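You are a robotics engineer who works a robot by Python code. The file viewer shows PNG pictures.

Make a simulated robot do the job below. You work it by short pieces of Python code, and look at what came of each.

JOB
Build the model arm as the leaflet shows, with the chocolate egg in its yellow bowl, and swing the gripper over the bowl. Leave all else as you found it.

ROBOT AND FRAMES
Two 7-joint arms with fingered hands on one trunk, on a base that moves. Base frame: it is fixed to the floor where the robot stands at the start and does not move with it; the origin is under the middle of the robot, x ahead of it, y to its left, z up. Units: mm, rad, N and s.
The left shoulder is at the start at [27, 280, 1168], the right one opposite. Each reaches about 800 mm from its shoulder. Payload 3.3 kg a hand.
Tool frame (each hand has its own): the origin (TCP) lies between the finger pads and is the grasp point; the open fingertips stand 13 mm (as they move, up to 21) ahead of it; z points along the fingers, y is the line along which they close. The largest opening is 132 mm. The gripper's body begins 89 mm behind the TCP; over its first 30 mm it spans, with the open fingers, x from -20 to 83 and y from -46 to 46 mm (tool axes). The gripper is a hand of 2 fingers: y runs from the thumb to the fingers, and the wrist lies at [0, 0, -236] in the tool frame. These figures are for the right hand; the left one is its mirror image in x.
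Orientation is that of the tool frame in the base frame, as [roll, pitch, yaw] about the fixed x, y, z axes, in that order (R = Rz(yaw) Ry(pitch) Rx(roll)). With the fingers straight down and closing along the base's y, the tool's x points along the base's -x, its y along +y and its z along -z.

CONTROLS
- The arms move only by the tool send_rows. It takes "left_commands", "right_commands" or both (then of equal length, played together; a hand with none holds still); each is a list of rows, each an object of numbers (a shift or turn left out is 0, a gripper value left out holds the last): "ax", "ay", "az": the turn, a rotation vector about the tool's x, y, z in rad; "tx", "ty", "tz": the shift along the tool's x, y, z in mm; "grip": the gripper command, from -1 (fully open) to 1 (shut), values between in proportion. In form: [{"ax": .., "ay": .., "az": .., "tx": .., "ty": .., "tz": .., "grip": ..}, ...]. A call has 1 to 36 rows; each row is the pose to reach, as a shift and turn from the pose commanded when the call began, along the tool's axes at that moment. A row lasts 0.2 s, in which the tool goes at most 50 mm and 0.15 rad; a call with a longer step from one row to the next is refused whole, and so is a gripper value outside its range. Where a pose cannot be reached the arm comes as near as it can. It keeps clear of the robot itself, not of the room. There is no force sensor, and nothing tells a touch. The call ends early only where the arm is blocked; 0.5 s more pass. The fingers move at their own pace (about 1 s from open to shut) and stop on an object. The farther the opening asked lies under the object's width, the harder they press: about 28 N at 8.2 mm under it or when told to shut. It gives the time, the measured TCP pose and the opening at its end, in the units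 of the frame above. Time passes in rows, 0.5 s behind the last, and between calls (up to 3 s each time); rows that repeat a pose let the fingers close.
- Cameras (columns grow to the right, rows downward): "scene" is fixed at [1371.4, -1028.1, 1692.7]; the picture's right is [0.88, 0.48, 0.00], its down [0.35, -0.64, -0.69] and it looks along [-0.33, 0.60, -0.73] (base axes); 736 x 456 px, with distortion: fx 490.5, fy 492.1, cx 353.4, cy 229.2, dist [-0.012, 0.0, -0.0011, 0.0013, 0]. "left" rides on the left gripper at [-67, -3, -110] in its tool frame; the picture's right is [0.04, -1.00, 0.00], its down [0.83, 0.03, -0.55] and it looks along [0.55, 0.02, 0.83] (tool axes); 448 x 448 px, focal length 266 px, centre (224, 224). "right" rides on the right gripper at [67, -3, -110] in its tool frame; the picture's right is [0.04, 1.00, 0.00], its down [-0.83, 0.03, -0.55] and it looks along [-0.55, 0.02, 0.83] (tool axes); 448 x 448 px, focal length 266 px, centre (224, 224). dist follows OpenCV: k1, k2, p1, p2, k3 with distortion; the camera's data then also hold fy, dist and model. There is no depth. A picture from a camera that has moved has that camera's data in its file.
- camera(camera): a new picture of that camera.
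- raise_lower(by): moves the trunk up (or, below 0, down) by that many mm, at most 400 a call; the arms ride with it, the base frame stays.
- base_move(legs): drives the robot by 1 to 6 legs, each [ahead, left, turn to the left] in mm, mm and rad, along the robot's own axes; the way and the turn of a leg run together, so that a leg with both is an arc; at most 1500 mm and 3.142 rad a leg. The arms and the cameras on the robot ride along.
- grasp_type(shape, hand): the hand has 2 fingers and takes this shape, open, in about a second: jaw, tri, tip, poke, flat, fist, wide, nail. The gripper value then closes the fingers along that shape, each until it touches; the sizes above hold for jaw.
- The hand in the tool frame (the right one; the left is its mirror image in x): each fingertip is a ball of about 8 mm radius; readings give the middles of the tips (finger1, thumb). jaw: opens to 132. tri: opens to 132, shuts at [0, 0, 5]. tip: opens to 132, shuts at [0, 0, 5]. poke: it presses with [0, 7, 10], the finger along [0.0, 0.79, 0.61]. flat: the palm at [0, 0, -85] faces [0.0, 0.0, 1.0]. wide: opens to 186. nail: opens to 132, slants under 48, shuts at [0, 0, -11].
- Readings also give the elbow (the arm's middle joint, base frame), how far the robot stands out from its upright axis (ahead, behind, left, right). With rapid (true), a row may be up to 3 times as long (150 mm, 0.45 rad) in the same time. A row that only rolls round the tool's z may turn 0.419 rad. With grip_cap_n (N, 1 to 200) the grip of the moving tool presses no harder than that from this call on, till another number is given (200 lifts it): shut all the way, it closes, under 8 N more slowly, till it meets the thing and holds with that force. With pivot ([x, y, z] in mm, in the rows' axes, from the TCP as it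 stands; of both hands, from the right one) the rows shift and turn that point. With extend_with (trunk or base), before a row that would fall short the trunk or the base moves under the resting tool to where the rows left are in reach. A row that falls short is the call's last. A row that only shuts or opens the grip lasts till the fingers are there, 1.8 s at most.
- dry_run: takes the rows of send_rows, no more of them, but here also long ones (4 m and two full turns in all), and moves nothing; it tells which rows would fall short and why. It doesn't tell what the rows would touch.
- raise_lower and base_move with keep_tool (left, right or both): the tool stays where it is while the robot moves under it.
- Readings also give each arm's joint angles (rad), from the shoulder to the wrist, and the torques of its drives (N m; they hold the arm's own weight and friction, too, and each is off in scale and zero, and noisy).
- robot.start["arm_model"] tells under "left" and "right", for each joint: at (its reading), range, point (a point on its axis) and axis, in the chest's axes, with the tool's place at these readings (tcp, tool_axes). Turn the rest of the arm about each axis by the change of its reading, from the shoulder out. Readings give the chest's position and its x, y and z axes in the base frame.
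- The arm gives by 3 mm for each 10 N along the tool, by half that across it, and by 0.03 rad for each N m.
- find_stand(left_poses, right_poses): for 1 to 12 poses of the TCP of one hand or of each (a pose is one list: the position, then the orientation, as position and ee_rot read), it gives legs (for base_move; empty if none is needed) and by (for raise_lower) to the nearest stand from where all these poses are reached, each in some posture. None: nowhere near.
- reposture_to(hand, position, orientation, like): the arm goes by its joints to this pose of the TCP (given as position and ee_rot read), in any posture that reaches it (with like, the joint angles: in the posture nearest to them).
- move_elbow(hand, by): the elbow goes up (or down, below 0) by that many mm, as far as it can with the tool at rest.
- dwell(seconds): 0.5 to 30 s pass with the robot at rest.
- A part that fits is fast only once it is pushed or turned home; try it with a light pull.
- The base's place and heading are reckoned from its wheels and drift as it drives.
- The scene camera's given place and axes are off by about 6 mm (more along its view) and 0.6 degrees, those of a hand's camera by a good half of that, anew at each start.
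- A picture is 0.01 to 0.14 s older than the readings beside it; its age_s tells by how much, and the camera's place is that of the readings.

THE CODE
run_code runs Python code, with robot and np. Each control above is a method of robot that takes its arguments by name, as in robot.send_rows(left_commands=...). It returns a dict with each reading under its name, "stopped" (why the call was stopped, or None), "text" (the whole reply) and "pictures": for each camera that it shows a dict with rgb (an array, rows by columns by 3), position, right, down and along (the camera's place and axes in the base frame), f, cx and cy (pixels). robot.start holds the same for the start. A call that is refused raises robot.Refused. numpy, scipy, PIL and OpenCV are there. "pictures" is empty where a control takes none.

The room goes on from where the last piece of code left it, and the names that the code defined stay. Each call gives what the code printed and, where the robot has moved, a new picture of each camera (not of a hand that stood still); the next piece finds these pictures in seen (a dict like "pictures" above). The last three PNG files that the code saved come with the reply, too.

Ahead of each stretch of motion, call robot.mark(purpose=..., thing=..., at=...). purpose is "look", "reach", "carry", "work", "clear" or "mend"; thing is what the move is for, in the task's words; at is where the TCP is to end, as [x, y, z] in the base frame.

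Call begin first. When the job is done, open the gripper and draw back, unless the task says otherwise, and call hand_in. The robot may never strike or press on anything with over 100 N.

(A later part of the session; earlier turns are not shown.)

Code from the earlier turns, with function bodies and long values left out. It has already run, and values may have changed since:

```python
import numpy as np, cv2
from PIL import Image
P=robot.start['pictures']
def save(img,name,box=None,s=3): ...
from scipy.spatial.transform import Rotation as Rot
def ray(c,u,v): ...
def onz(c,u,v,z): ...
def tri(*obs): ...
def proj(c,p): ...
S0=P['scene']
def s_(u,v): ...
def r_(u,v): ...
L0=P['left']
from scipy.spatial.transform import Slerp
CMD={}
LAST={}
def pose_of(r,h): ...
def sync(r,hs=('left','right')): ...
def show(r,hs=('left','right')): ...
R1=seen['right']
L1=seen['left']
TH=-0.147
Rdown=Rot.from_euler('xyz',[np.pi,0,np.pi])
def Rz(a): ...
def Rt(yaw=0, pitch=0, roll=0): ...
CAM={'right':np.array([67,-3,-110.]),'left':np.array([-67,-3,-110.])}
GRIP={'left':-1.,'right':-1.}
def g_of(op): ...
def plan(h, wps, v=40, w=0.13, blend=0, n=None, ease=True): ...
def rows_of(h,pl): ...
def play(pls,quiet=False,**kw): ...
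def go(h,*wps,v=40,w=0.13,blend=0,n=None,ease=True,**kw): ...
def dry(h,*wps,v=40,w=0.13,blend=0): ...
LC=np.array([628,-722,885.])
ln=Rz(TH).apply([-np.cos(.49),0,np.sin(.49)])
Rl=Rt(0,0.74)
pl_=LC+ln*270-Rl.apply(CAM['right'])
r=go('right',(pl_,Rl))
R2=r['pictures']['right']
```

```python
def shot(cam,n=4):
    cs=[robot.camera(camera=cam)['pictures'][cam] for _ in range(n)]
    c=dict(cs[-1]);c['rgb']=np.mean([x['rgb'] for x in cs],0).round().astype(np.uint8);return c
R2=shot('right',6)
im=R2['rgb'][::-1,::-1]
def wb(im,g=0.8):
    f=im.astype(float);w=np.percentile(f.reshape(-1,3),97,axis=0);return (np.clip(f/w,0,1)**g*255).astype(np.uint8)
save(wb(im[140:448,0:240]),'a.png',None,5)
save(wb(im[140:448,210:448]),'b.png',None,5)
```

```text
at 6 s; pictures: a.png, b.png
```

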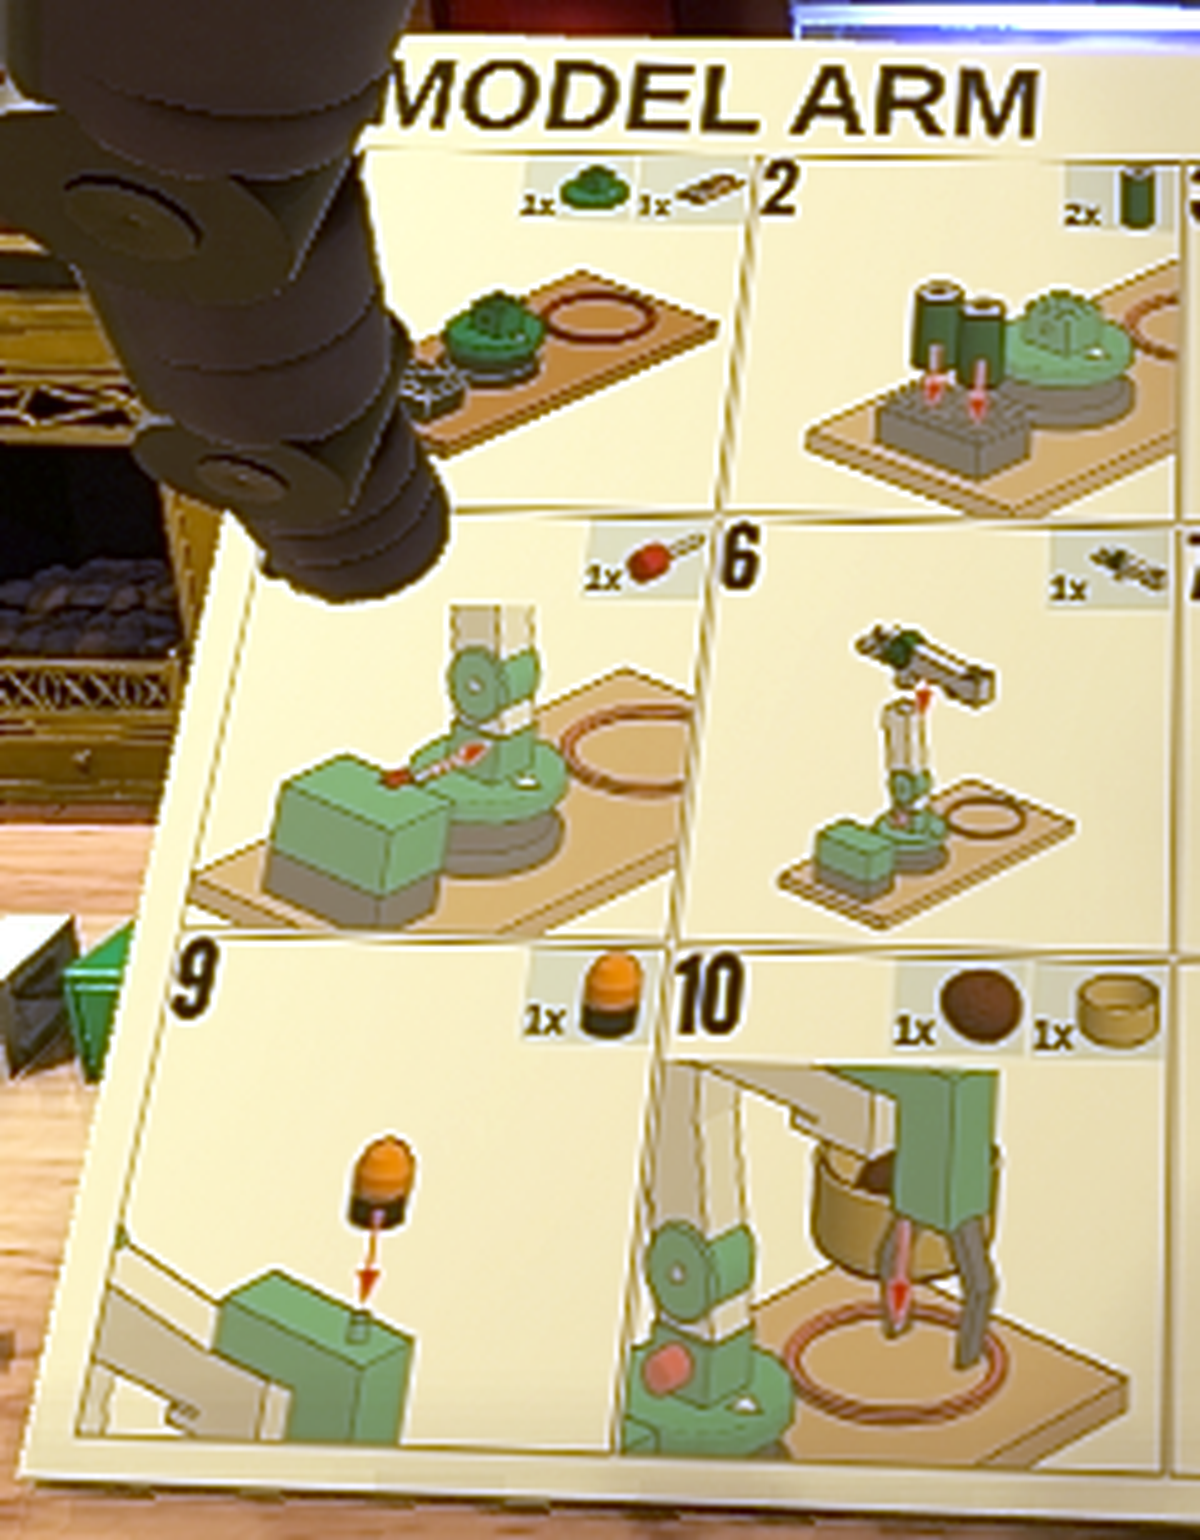

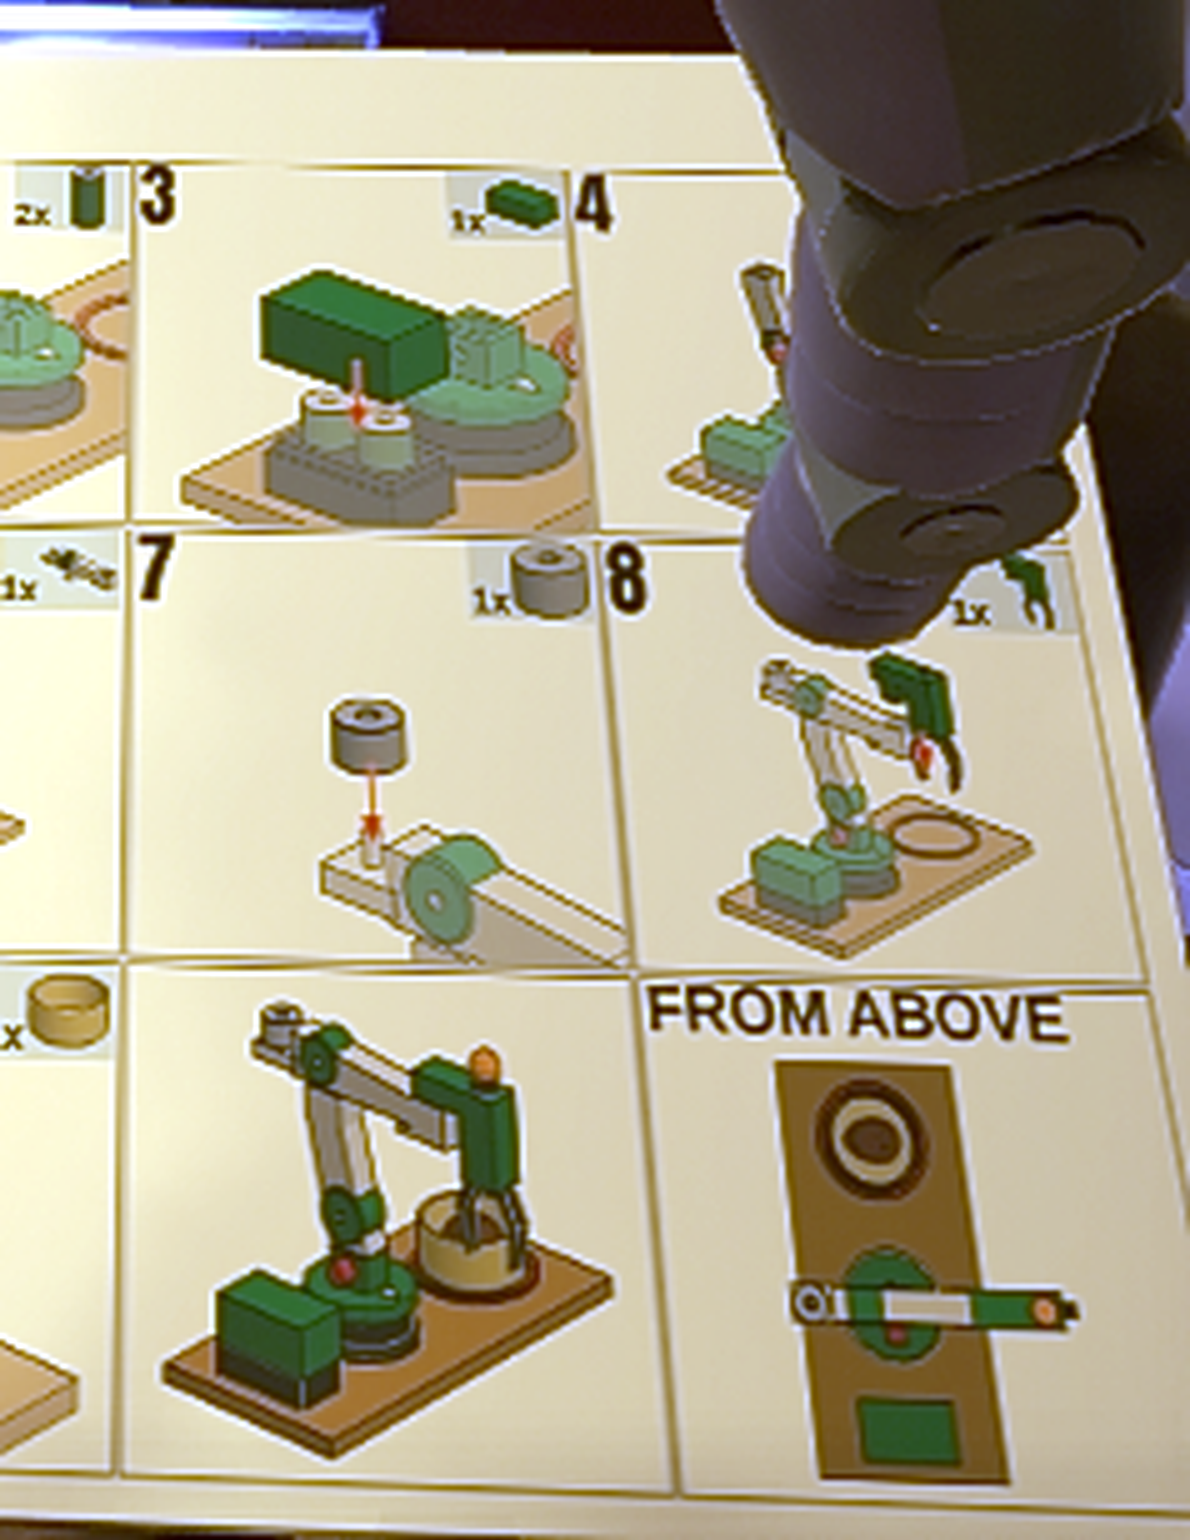

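```python
P4=np.array([640,-858,935.])
Rl=Rt(0,0.66);pr=P4+ln*205-Rl.apply(CAM['right']);print(pr)
# left: tool yaw turned by +pi so the camera is behind and looks ahead
def Lt(yaw=0,pitch=0,roll=0): return Rt(yaw,pitch,roll)*Rot.from_euler('z',np.pi)
pL=np.array([490,-365,940.])
p0,R0_=CMD['left']
wl=[((p0+pL)/2+[0,0,10],Rz(np.pi/2)*R0_),(pL,Lt(0,0))]
dry('left',*wl,w=0.145);dry('right',(pr,Rl))
```

```text
[ 580.6 -846.2  985.7]
every row is in reach
left fingertips at the last pose, as now bent (base frame): [[477.0, -437.0, 936.0], [499.0, -290.0, 935.0]]
every row is in reach
right fingertips at the last pose, as now bent (base frame): [[593.0, -771.0, 982.0], [571.0, -917.0, 983.0]]
at 6 s; pictures: scene
```

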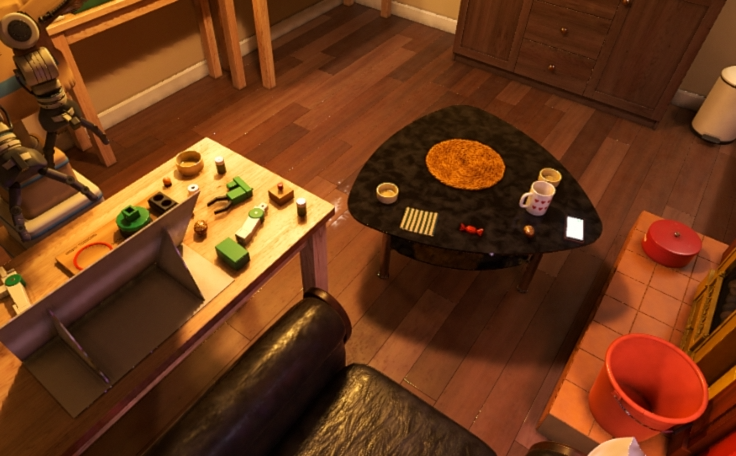

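```python
pL=np.array([465,-365,940.]);wl=[((p0+pL)/2+[0,0,10],Rz(np.pi/2)*R0_),(pL,Lt(0,0))]
robot.mark(purpose='look',thing='leaflet step 4 and kit parts',at=pL.tolist())
r=play({'left':plan('left',wl,w=0.14),'right':plan('right',[(pr,Rl)],v=25)})
R3=shot('right');L3=shot('left')
save(wb(R3['rgb'][::-1,::-1][110:448,60:400]),'a.png',None,4)
save(L3['rgb'][::-1,::-1],'b.png',None,3.3)
```

```text
t 12.2 stopped None base [-26.5, -496.8, -0.147]
left [462.8, -363.9, 940.8] [3.141, 0.005, -0.151] open 132.1 q [2.035, 0.257, -2.065, 1.354, -1.292, 0.487, 1.058] elbow [314.9, -211.8, 1279.0]
right [577.6, -842.7, 986.2] [-3.141, 0.662, 2.994] open 131.9 q [1.998, 0.375, -2.112, 1.243, -0.89, -0.049, 0.922] elbow [209.4, -898.9, 1260.9]
left err [-2.2  1.1  0.8] [ 0.2  5.  -4. ] mrad
right err [-3.   3.5  0.5] [-0.8 -1.9 -1. ] mrad
at 12 s; pictures: scene, right, left, a.png, b.png
```

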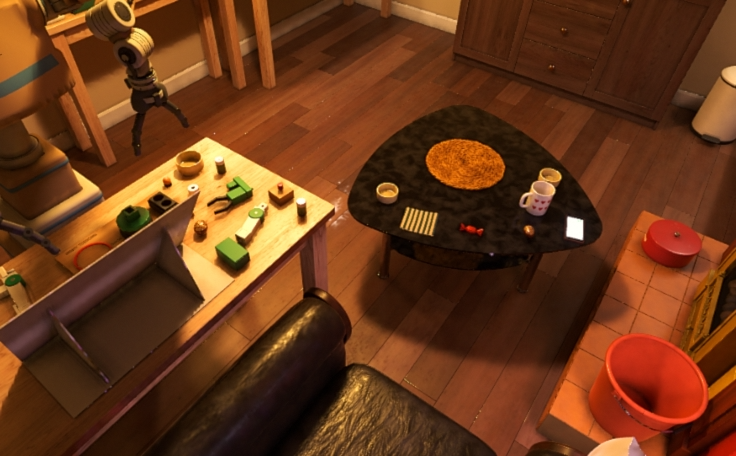

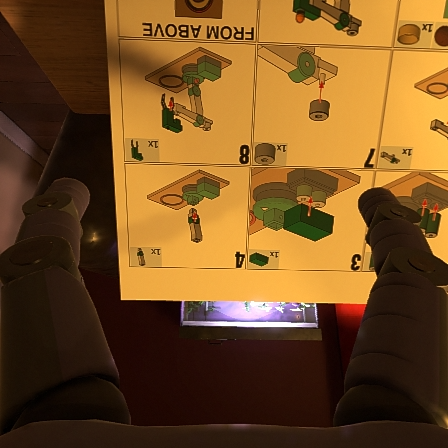

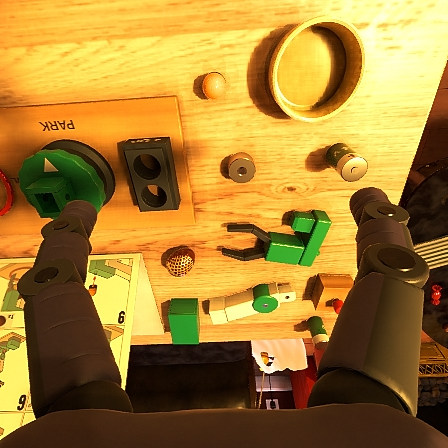

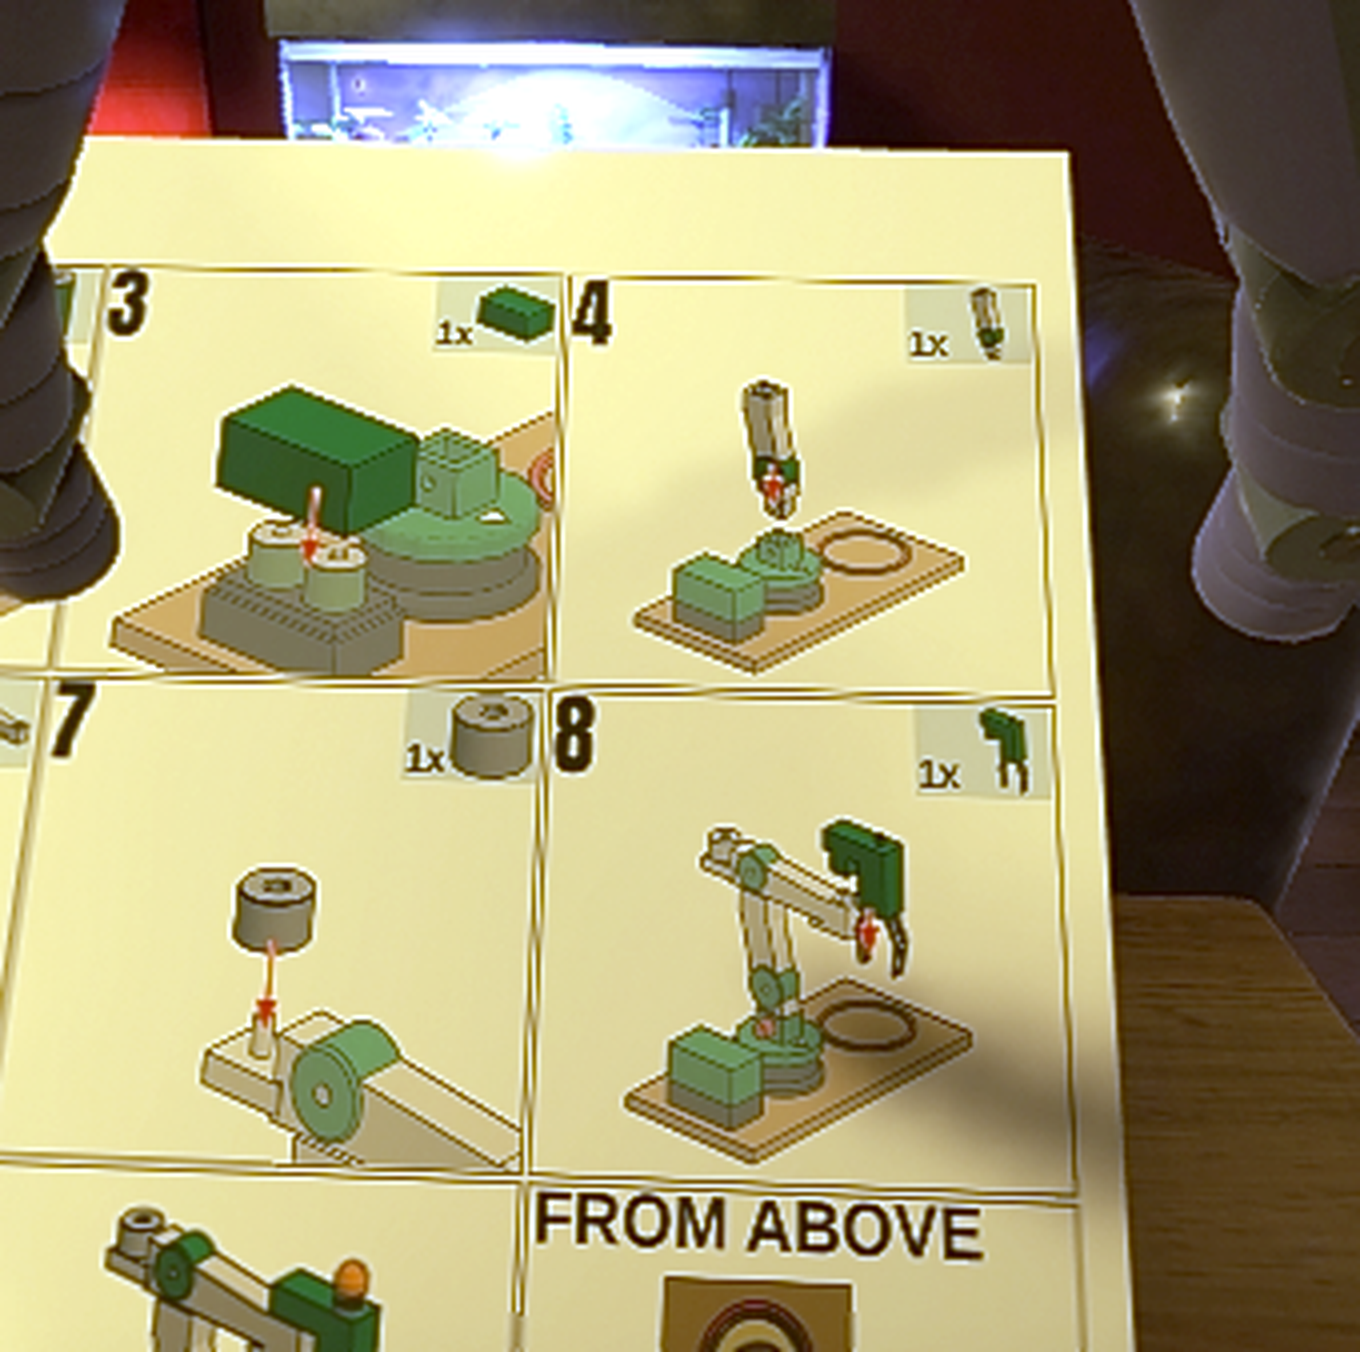

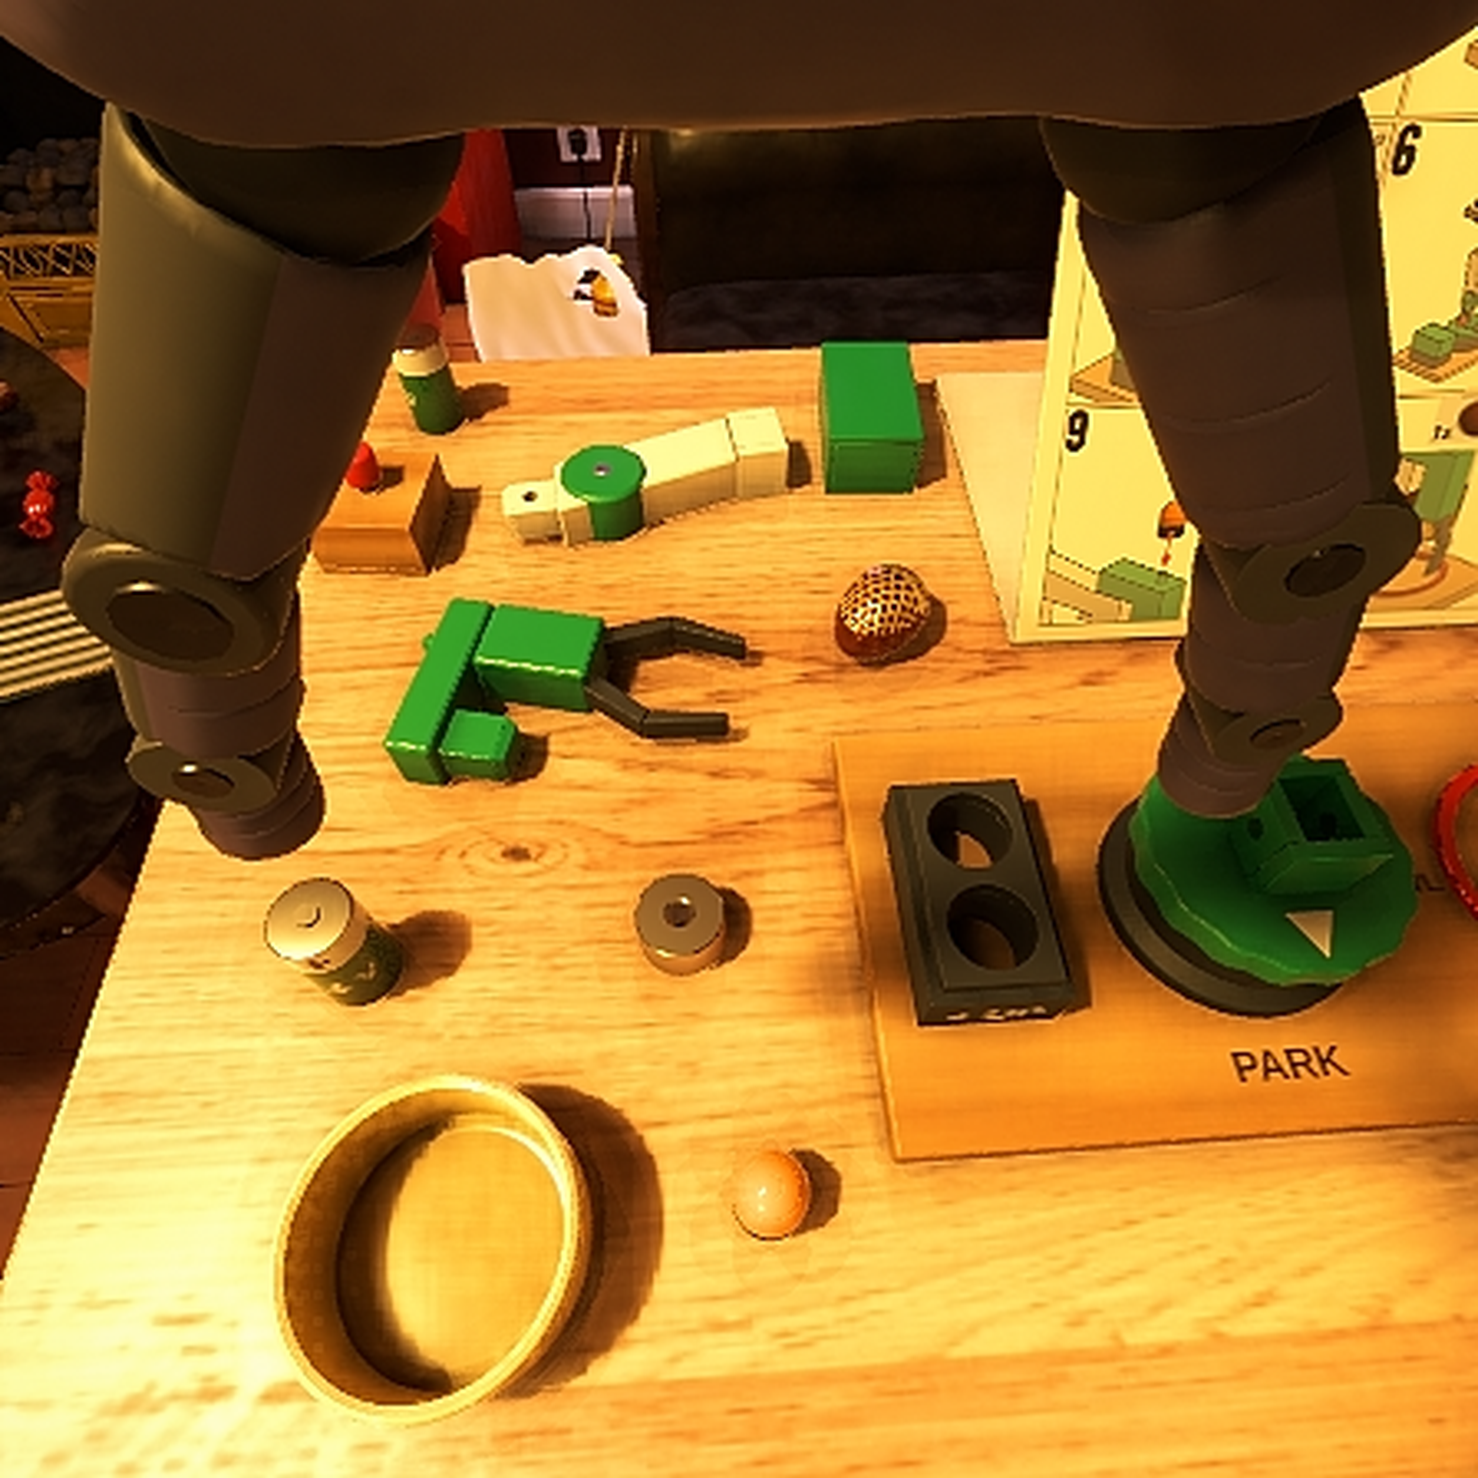

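```python
from scipy.optimize import least_squares
AM=robot.start['arm_model']
def fk_chest(h,q,pts=False):
    m=AM[h];R=np.eye(3);t=np.zeros(3);ps=[]
    for i in range(7):
        a=np.array(m['axis'][i]);a=a/np.linalg.norm(a);p=np.array(m['point'][i])
        ps.append(R@p+t)
        Ri=cv2.Rodrigues(a*(q[i]-m['at'][i]))[0]
        t=t+R@(p-Ri@p);R=R@Ri
    out=(R@np.array(m['tcp'])+t,R@np.array(m['tool_axes']).T)
    return out+(ps,) if pts else out
r=LAST['r']
for h in ('left','right'):
    for rr in (robot.start,r):
        p,R=fk_chest(h,rr[h+'_joint angles']);C=np.array(rr['chest axes']).T
        print(h,C@p+rr['chest position'],rr[h+'_position'],Rot.from_matrix(C@R).as_euler('xyz').round(3).tolist(),rr[h+'_ee_rot'])
print(r['chest position'],r['chest axes'])
print('seg3',tri((S0,612/4,428/4),(L0,627/2,585/2)))
print('seg2',tri((S0,645/4,607/4),(L0,627/2,442/2)))
for q4 in (0.04,0.3,0.6,1.0):
    q=list(AM['left']['at']);q[3]=q4;ps=fk_chest('left',q,True)[2];print(q4,np.linalg.norm(ps[5]-ps[1]))
save(P['scene']['rgb'],'a.png',(360,130,600,260),5)
```

```text
left [340.7  38.8 930.8] [344.4, 39.3, 928.2] [-3.141, 0.004, 3.142] [3.139, -0.003, 3.141]
left [ 460.2 -362.5  943.8] [462.8, -363.9, 940.8] [3.14, 0.001, -0.148] [3.141, 0.005, -0.151]
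right [ 340.6 -221.5  919.2] [344.0, -222.8, 917.0] [-3.141, 0.002, 3.14] [3.142, -0.002, 3.141]
right [ 575.4 -841.8  989.1] [577.6, -842.7, 986.2] [-3.14, 0.664, 2.998] [-3.141, 0.662, 2.994]
[-13.0, -501.4, 1169.4] [[0.9889, -0.1437, -0.0375], [0.1438, 0.9896, 0.0003], [0.0371, -0.0057, 0.9993]]
seg3 (array([ 82.9, -90.1, 761.6]), [11.0, 11.0])
seg2 (array([ 110.3, -130.9,  610. ]), [15.2, 15.2])
0.04 521.5403981522213
0.3 523.2507508142479
0.6 514.6035217029489
1.0 485.78134418712114
at 12 s; pictures: a.png
```

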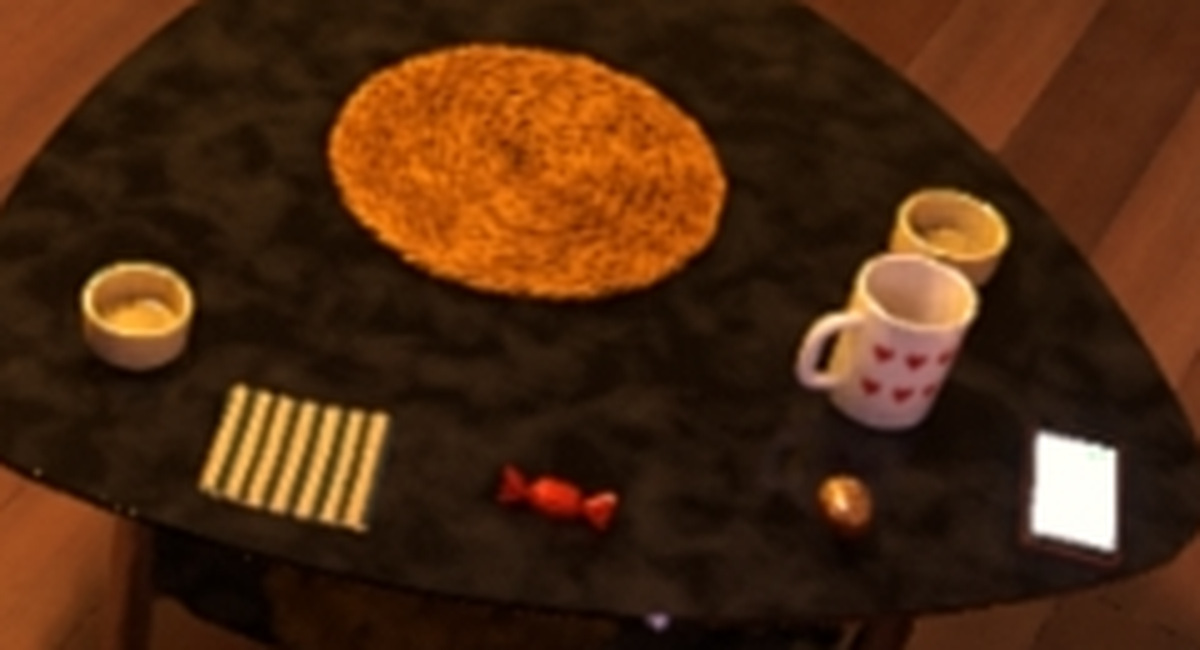

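```python
def zoom(c,box,s,name,g=1.0,grid=10,pts=None,lines=None,rot=False):
    # enlarged crop with pixel ticks (true pixel coordinates); optional overlays of 3D points / polylines
    x0,y0,x1,y1=[int(b) for b in box];x0=max(x0,0);y0=max(y0,0)
    im=c['rgb'][y0:y1,x0:x1].astype(float)/255
    im=(im**g*255).astype(np.uint8)
    big=cv2.resize(im,None,fx=s,fy=s,interpolation=cv2.INTER_CUBIC)
    T=lambda p:(int(round((p[0]-x0+.5)*s*8)),int(round((p[1]-y0+.5)*s*8)))
    for L in (lines or []):
        col=(0,255,255)
        if isinstance(L,tuple): L,col=L
        q=[T(proj(c,p)) for p in L]
        for a,b in zip(q[:-1],q[1:]): cv2.line(big,a,b,col,1,cv2.LINE_AA,3)
    for p in (pts or []):
        cv2.circle(big,T(proj(c,p)),24,(255,0,255),-1,cv2.LINE_AA,3)
    for x in range((x0//grid+1)*grid,x0+im.shape[1],grid):
        X=int((x-x0+.5)*s);cv2.line(big,(X,0),(X,8),(255,255,255),1);cv2.putText(big,str(x),(X-14,22),0,0.45,(0,255,255),1,cv2.LINE_AA)
    for y in range((y0//grid+1)*grid,y0+im.shape[0],grid):
        Y=int((y-y0+.5)*s);cv2.line(big,(0,Y),(8,Y),(255,255,255),1);cv2.putText(big,str(y),(10,Y+5),0,0.45,(0,255,255),1,cv2.LINE_AA)
    Image.fromarray(big).save(name)
    ZZ[name[0]]=(c,x0,y0,s)
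ZZ={}
def px(n,X,Y):
    c,x0,y0,s=ZZ[n];return (c,x0+X/s-.5,y0+Y/s-.5)
zoom(L3,(0,85,200,235),7,'a.png',g=0.6)
zoom(L3,(155,195,355,355),7,'b.png',g=0.9)
```

```text
at 12 s; pictures: a.png, b.png
```

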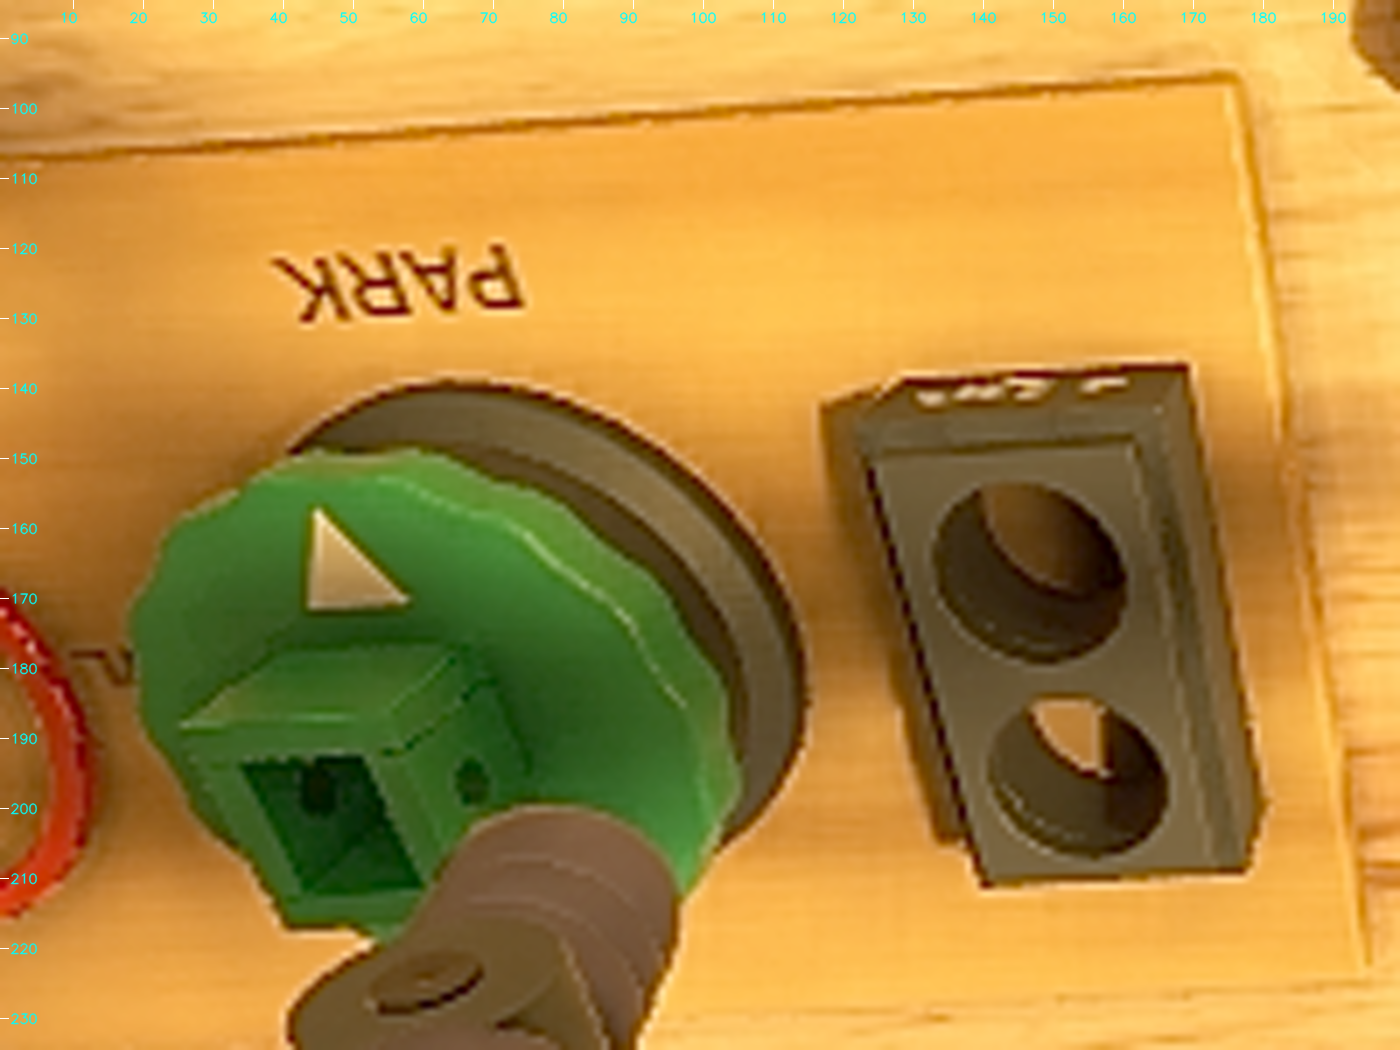

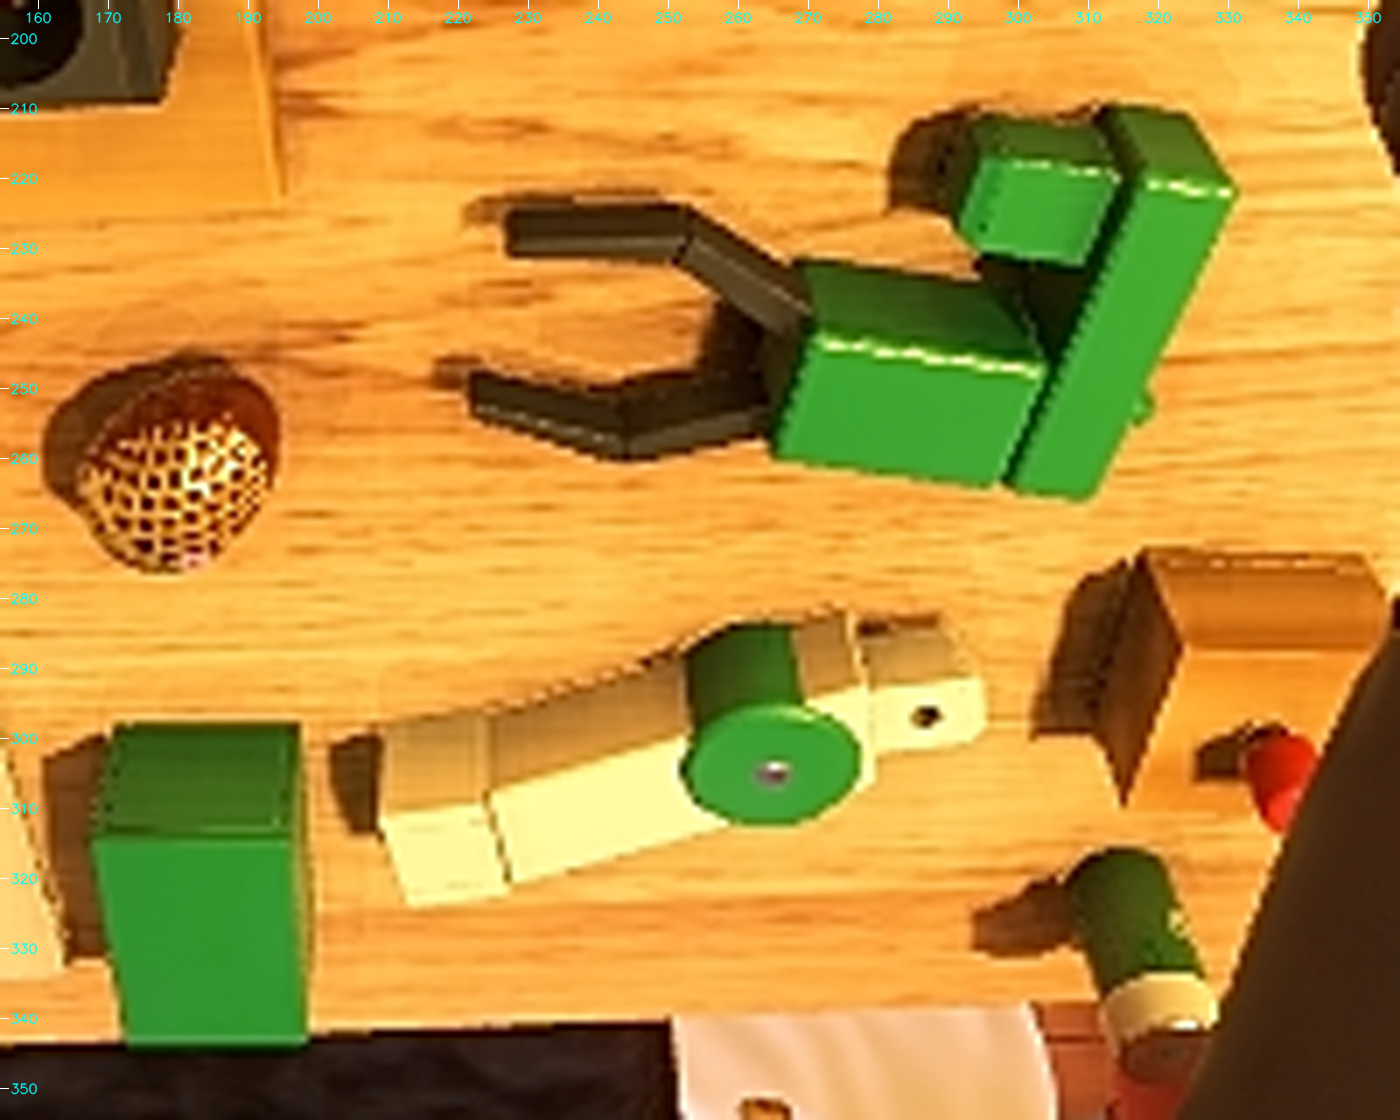

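```python
def l_(X,Y): return (L3,447-(X/3.3-.5),447-(Y/3.3-.5))
def s6(X,Y): return (S0,90+X/6-.5,130+Y/6-.5)
M={'bat1':[l_(310,918),r_(618,860),s6(779,181)],'cw':[l_(679,912),r_(352,790),s6(619,346)],'disc':[px('b',773,773),r_(426,1092),s6(996,495)],
'tenonhole':[px('b',928,715),r_(490,1079),s6(1036,457)],'hole1':[px('a',1030,572),s6(408,405)],'hole2':[px('a',1078,778),s6(460,438)],
'sock':[px('a',332,822),s6(234,482)],'bowl':[l_(428,1248),r_(524,640),s6(594,172)],'bat2':[px('b',1165,1045),r_(574,1208),s6(1267,428)],
'cov1':[px('b',92,838),s6(754,702)],'cov2':[px('b',303,836),s6(829,645)],'cov3':[px('b',127,1045),s6(870,792)],'cov4':[px('b',305,1045),s6(951,731)],
'knot':[l_(516,853),r_(507,833),s6(772,340)],'egg':[px('b',180,462),s6(665,582)],'beacon':[l_(771,1195),s6(461,303)]}
for k,v in M.items():
    print(k,tri(*v), tri(*v[:2])[0] if len(v)>2 else '')
print('plate',onz(*px('a',1232,75),777),onz(*px('a',1368,978),777),onz(*px('a',0,160),777))
```

```text
bat1 (array([ 508.5, -245.2,  814.2]), [8.2, 8.4, 4.5]) [ 526.4 -240.   791.5]
cw (array([ 498.9, -351.8,  790.8]), [6.1, 7.7, 5.9]) [ 514.3 -354.7  768.9]
disc (array([ 708.7, -349.1,  794.1]), [5.4, 7.7, 3.3]) [ 740.5 -352.4  773.4]
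tenonhole (array([ 705. , -315.9,  787.7]), [5.6, 8.0, 3.5]) [ 735.6 -316.2  767.3]
hole1 (array([ 468.5, -444.5,  818. ]), [6.0, 6.0]) 
hole2 (array([ 500.1, -448.3,  815.9]), [4.8, 4.8]) 
sock (array([ 472.6, -533.2,  846.7]), [8.2, 8.2]) 
bowl (array([ 418.7, -275.9,  804.8]), [8.8, 7.8, 5.9]) [ 428.8 -273.9  780.2]
bat2 (array([ 798.7, -271.4,  809.6]), [8.0, 8.9, 2.0]) [ 842.5 -268.8  787.8]
cov1 (array([ 696.7, -497.1,  799.1]), [2.2, 2.2]) 
cov2 (array([ 703.5, -455.4,  798.7]), [4.0, 4.0]) 
cov3 (array([ 767.7, -511.6,  799.2]), [2.5, 2.5]) 
cov4 (array([ 775.9, -471.1,  799.2]), [1.8, 1.8]) 
knot (array([ 539.4, -298.1,  771. ]), [7.2, 9.1, 5.9]) [ 560.9 -296.5  744.3]
egg (array([ 610.4, -455.1,  787.5]), [2.7, 2.7]) 
beacon (array([ 418.6, -369.5,  799.3]), [4.2, 4.2]) 
plate [ 424.2 -404.2  777. ] [ 567.5 -422.6  777. ] [ 401.9 -572.5  777. ]
at 12 s; pictures: none, as the robot has not moved
```

```python
for k,z in dict(bat1=817,cw=787,disc=799,hole1=805,hole2=805,sock=840,bowl=803,bat2=817,cov1=799,cov4=799,egg=785,beacon=785).items(): print(k,onz(*M[k][0],z))
print('pin',onz(*px('b',1290,790),815),'grip',onz(*px('b',900,415),793))
print('edge',onz(R1,10,112,767),onz(R1,440,123,767),onz(L1,10,147,767),onz(L1,440,119,767))
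RNG={h:np.array(AM[h]['range']) for h in AM}
def chest_of(bx,by,th,dz=0):
    r=LAST['r'];x,y,t=r['robot x, y, heading'];C=np.array(r['chest axes']).T;c=np.array(r['chest position'])
    Q=Rz(th-t).as_matrix();return Q@(c-[x,y,0])+[bx,by,dz],Q@C
def ik(h,p,R,ch,q0=None,tries=8,seed=0):
    c,C=ch;pc=C.T@(np.array(p)-c)-[3,0,-2.5];Rc=C.T@R.as_matrix();lo,hi=RNG[h].T;mid=(lo+hi)/2;half=(hi-lo)/2
    rg=np.random.default_rng(seed);sols=[]
    def f(q):
        a,B=fk_chest(h,q);return np.r_[(a-pc),cv2.Rodrigues(B@Rc.T)[0].ravel()*200,0.3*((q-mid)/half)**3]
    for k in range(tries):
        s=np.array(q0 if q0 is not None else AM[h]['at']) if k==0 else mid+half*rg.uniform(-.7,.7,7)
        o=least_squares(f,np.clip(s,lo+.02,hi-.02),bounds=(lo+.01,hi-.01),max_nfev=60)
        e=np.linalg.norm(o.fun[:6]);sols.append((o.cost,e,o.x))
    sols.sort(key=lambda s:s[0]);_,e,q=sols[0]
    return q,e,C@fk_chest(h,q,True)[2][3]+c
U=Rz(TH).apply([1,0,0.]);W=Rz(TH).apply([0,1,0.]);Z=np.array([0,0,1.])
def Ru(a): return Rot.from_rotvec(U*a)
def Rw(a): return Rot.from_rotvec(W*a)
O=np.array([468,-535,0.])
Lu=Lt(np.pi/2)   # closes along U, camera on the right side looking left
Lu2=Lt(-np.pi/2) # closes along U, camera on the left side looking right
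poses={'bat1':([515,-245,805],Lt(0,.5)),'bat2':([815,-272,805],Lt(0,.6)),'hole':([485,-448,815],Lt(0,.6)),'cover':([737,-484,788],Lt(0,.5)),
'col':([720,-390,783],Ru(.5)*Lu2),'colin':(O+[0,0,910],Ru(.5-np.pi/2)*Lu2),'pin':([720,-245,810],Ru(.8)*Lu2),'pinin':(O+W*25+[0,0,825],Ru(.8-np.pi/2)*Lu2),
'forein':(O-U*30+[0,0,970],Ru(-np.pi/2)*Lt(0)),'forein2':(O-U*30+[0,0,970],Ru(-np.pi/2)*Lt(np.pi)),'grip':([620,-310,780],Ru(-.8)*Lu2),'gripin':(O-U*110+[0,0,960],Ru(-.8)*Lu)}
for fw in (100,130):
    b=np.array([-26.5,-496.8,0])+U*fw+W*30;ch=chest_of(b[0],b[1],TH);print('fw',fw,b)
    for k,(p,R) in poses.items():
        q,e,el=ik('left',p,R,ch,tries=4);print(k,round(e,1),q.round(2).tolist(),el)
```

```text
bat1 [ 511.8 -253.1  817. ]
cw [ 506.1 -355.2  787. ]
disc [ 705.1 -354.3  799. ]
hole1 [ 476.  -444.4  805. ]
hole2 [ 507.7 -448.6  805. ]
sock [ 479.6 -531.1  840. ]
bowl [ 425.5 -281.3  803. ]
bat2 [ 785.3 -281.8  817. ]
cov1 [ 698.3 -495.4  799. ]
cov4 [ 777.6 -469.8  799. ]
egg [ 614.1 -453.9  785. ]
beacon [ 422.3 -366.9  785. ]
pin [ 709.2 -258.1  815. ] grip [ 621.5 -321.6  793. ]
edge [ 244.5 -960.3  767. ] [ 295.5 -567.1  767. ] [ 344.1 -291.1  767. ] [ 291.7 -716.7  767. ]
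fw 100 [  76.8 -481.8    0. ]
bat1 0.0 [1.38, 0.94, -1.7, 2.2, -1.18, -0.75, 1.13] [ 364.4  -21.  1122.3]
bat2 0.0 [1.13, 0.07, 0.03, 0.35, -0.08, -0.85, -1.57] [ 417.7 -228.5 1062.2]
hole 0.0 [1.64, -0.04, -2.03, 1.97, -1.42, -0.68, 2.09] [ 427.8 -288.9 1166.7]
cover 3.5 [1.18, -0.3, -0.37, 0.2, -0.0, -0.89, -1.1] [ 391.3 -342.2 1080.1]
col 57.7 [1.38, -0.37, 2.56, 0.19, 0.07, 1.15, 0.5] [ 395.8 -337.1 1085.3]
colin 0.0 [1.33, 0.65, -1.59, 1.77, -0.48, 0.27, -0.46] [ 404.9  -92.5 1100.3]
pin 32.8 [1.34, -0.27, 2.31, 0.2, 0.0, 1.26, 0.37] [ 406.7 -305.  1076.4]
pinin 0.0 [1.43, 0.53, -1.83, 1.68, -0.55, 0.16, -0.44] [ 421.2 -125.1 1117.6]
forein 0.0 [0.48, 0.37, -0.37, 1.72, -1.16, 0.31, 0.59] [ 300.5 -135.3  932.4]
forein2 0.0 [1.07, 0.76, -1.57, 1.82, -0.01, 0.52, -2.11] [ 367.6  -59.2 1051.9]
grip 0.0 [1.38, 0.48, -2.19, 0.61, -0.34, 1.13, -0.78] [ 418.7 -135.3 1094.1]
gripin 0.0 [2.09, 0.48, -2.2, 2.32, -0.21, -0.05, -2.99] [ 404.9 -131.  1280.7]
fw 130 [ 106.5 -486.2    0. ]
bat1 0.0 [1.38, 0.95, -1.74, 2.32, -1.24, -0.82, 1.26] [ 391.   -22.  1122.3]
bat2 0.0 [0.89, 0.13, -0.04, 0.84, -0.29, -1.07, -1.3] [ 415.1 -211.8 1001.2]
hole 0.0 [0.8, 0.34, -1.59, 2.14, 0.64, -1.85, -0.6] [ 381.1 -174.5  964.9]
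cover 0.0 [1.0, -0.13, -0.6, 0.71, -0.38, -1.13, -0.63] [ 414.2 -302.3 1024.5]
col 39.8 [1.37, -0.38, 2.56, 0.19, 0.08, 1.22, 0.52] [ 422.7 -345.6 1083.2]
colin 0.0 [1.25, 0.7, -1.51, 1.9, -0.53, 0.17, -0.47] [ 423.9  -83.6 1086.4]
pin 14.7 [1.33, -0.28, 2.3, 0.2, 0.0, 1.33, 0.39] [ 433.9 -312.7 1072.9]
pinin 0.0 [1.38, 0.58, -1.77, 1.82, -0.59, 0.05, -0.43] [ 443.6 -114.9 1106.7]
forein 0.0 [0.37, 0.34, -0.28, 1.86, -1.21, 0.25, 0.62] [ 303.5 -141.6  916.5]
forein2 0.0 [1.0, 0.81, -1.53, 1.94, -0.04, 0.44, -2.16] [ 383.7  -50.7 1044.7]
grip 0.0 [1.36, 0.6, -1.9, 0.81, -0.76, 0.91, -1.11] [ 439.1 -108.1 1099.2]
gripin 0.0 [1.85, 0.58, -1.85, 2.43, -0.54, -0.16, -2.95] [ 445.4 -115.7 1225.4]
at 12 s; pictures: none, as the robot has not moved
```

```python
def T(p): p=np.array(p,float)-O;return np.array([p@U,p@W,p[2]])
def B(u,w,z): return O+u*U+w*W+z*Z
print('leaflet bl',T(onz(*l_(1012,640),767)),'br',T(onz(R1,139,316,767)))
print('leaflet tr',(lambda a:(T(a[0]),a[1]))(tri((R3,121,299),(R1,139,316)))) if 0 else None
# leaflet plane from two views
a=tri((R2,447-(210+570/5),447-(140+170/5)),(R3,447-(60+570/4),447-(110+274/4)));print('corner 3/4 top',T(a[0]),a[1])
a=tri((R2,447-(210+635/5),447-(140+975/5)),(R3,447-(60+525/4),447-(110+1185/4)));print('corner 7/8 bottom',T(a[0]),a[1])
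for n,o,z in (('coltop',px('b',445,855),795),('colten',px('b',985,710),790),('disc',px('b',773,773),799)): print(n,T(onz(*o,z)))
poses={'bat1':(B(2,285,805),Lt(0,0)),'bat2':(B(277,297,805),Lt(0,.3)),'hole1':(B(-5,90,815),Lt(0,0)),'hole2':(B(27,90,815),Lt(0,.3)),'cover':(B(258,91,788),Lt(0,.2)),'coverin':(B(11,90,825),Lt(0,.2)),
'col':(B(220,185,783),Ru(.15)*Lu),'colin':(B(0,0,895),Ru(.15-np.pi/2)*Lu),'pin':(B(198,309,810),Lt(0,.75)),'pinin':(B(0,35,825),Ru(-.8)*Lu),'pinin2':(B(0,35,825),Ru(-.8)*Lu2),'pinb':(B(198,309,810),Ru(.75)*Lu)}
for (bu,bw,dt) in ((-340,-80,-.3),(-335,-30,-.3)):
    b=B(bu,bw,0);ch=chest_of(b[0],b[1],TH+dt);print('stand',bu,bw,dt,b)
    for k,(p,R) in poses.items():
        q,e,el=ik('left',p,R,ch,tries=4);print(k,round(e,1),q.round(2).tolist(),T(el))
```

```text
leaflet bl [133.2  44.6 767. ] br [ 126.7 -374.6  767. ]
corner 3/4 top [ 261.1 -266.4  996.8] [0.2, 0.2]
corner 7/8 bottom [ 172.7 -267.3  848.2] [0.9, 0.9]
coltop [235.9 145.5 795. ]
colten [201.7 257.4 790. ]
disc [208.1 213.5 799. ]
stand -340 -80 -0.3 [ 119.9 -564.3    0. ]
bat1 0.0 [2.26, 0.43, 2.55, 2.29, 0.23, -0.11, 1.16] [  18.4  244.4 1308.9]
bat2 0.0 [0.61, 0.27, 0.56, 1.36, -0.07, -1.7, -1.83] [-39.3 215.4 950.8]
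hole1 0.0 [1.64, 0.74, -1.87, 2.35, -1.36, -0.17, 1.89] [  45.2  277.  1170.2]
hole2 0.0 [1.67, 0.58, -2.02, 2.48, -1.45, -0.53, 2.22] [  57.   233.7 1174.9]
cover 0.0 [0.66, 0.06, 0.21, 1.33, -0.5, -1.77, -1.01] [-40.2 142.8 949.7]
coverin 0.0 [1.77, 0.61, -2.04, 2.49, -1.34, -0.38, 2.14] [  53.4  244.4 1197.9]
col 0.0 [1.64, -0.18, 2.06, 1.19, 1.02, 0.31, -2.35] [  40.4   66.8 1165.8]
colin 0.0 [0.27, 1.32, -1.03, 2.08, -0.01, 0.53, 2.32] [-114.8  431.7 1080.1]
pin 0.0 [0.76, -0.19, 1.69, 1.94, -1.21, -1.52, -1.82] [-54.9  95.8 950. ]
pinin 0.0 [0.82, 1.36, -1.33, 2.26, -0.54, -0.01, 2.5] [ -84.1  424.9 1111.4]
pinin2 0.0 [0.87, 1.36, -1.39, 2.26, -0.53, -0.01, -0.64] [ -82.6  424.6 1114. ]
pinb 0.0 [1.52, -0.34, 1.99, 1.36, 0.55, 0.53, -2.47] [  16.5   25.  1132.9]
stand -335 -30 -0.3 [ 132.2 -515.6    0. ]
bat1 0.0 [2.12, 0.12, 2.52, 2.37, 0.49, -0.19, 1.34] [  39.8  199.8 1290.3]
bat2 0.0 [0.59, 0.19, 0.53, 1.45, -0.29, -1.73, -1.55] [-42.  244.8 941.9]
hole1 0.0 [1.59, 0.55, -1.79, 2.27, -1.41, -0.15, 2.01] [  63.8  273.  1160.2]
hole2 0.0 [1.69, 0.36, -2.01, 2.39, -1.44, -0.46, 2.34] [  67.   220.  1182.3]
cover 0.0 [1.58, 0.4, -1.94, 1.11, -1.12, -0.02, 1.03] [  67.   232.8 1153.7]
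coverin 0.0 [1.71, 0.42, -1.93, 2.4, -1.41, -0.32, 2.26] [  66.6  237.7 1188.8]
col 0.0 [1.56, 0.49, -1.91, 1.03, -1.35, 0.05, 2.43] [  65.3  256.8 1148.2]
colin 0.0 [0.32, 1.18, -1.03, 2.12, -0.1, 0.36, 2.31] [ -99.2  460.7 1044.5]
pin 0.0 [1.81, 1.41, -2.48, 2.1, -0.24, -0.8, 0.49] [ -77.5  480.5 1160.5]
pinin 0.0 [0.76, 1.17, -1.2, 2.28, -0.66, -0.17, 2.6] [ -55.1  446.  1073.5]
pinin2 0.0 [1.1, 1.19, -1.64, 2.28, -0.48, -0.16, -0.52] [ -37.6  442.7 1103.3]
pinb 0.0 [1.65, -0.39, 2.29, 1.39, 0.26, 0.66, -2.57] [  14.1   59.7 1162.7]
at 12 s; pictures: none, as the robot has not moved
```

```python
print('right leg',T(onz(R1,168,73,0)),T(onz(R1,385,80,0)))
robot.mark(purpose='reach',thing='battery',at=CMD['left'][0].tolist())
r=robot.base_move(legs=[[143,19,-0.27]],keep_tool='both')
show(r);sync(r);print(r['chest position'],r['stands out'])
```

```text
right leg [-137.8 -443.8    0. ] [-148.4  292.7    0. ]
t 15.5 stopped None base [98.0, -510.1, -0.374]
left [464.1, -362.6, 940.6] [3.14, 0.003, -0.146] open 132.1 q [2.19, 0.791, -1.909, 2.41, -1.326, 0.333, 1.822] elbow [475.5, -160.3, 1280.0]
right [580.7, -842.0, 987.5] [-3.135, 0.659, 2.999] open 131.9 q [2.059, 0.297, -2.005, 1.613, -0.951, -0.171, 1.098] elbow [241.0, -936.0, 1281.2]
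[109.1, -517.4, 1164.7] [602.0, 299.0, 537.0, 408.0]
at 15 s; pictures: scene
```

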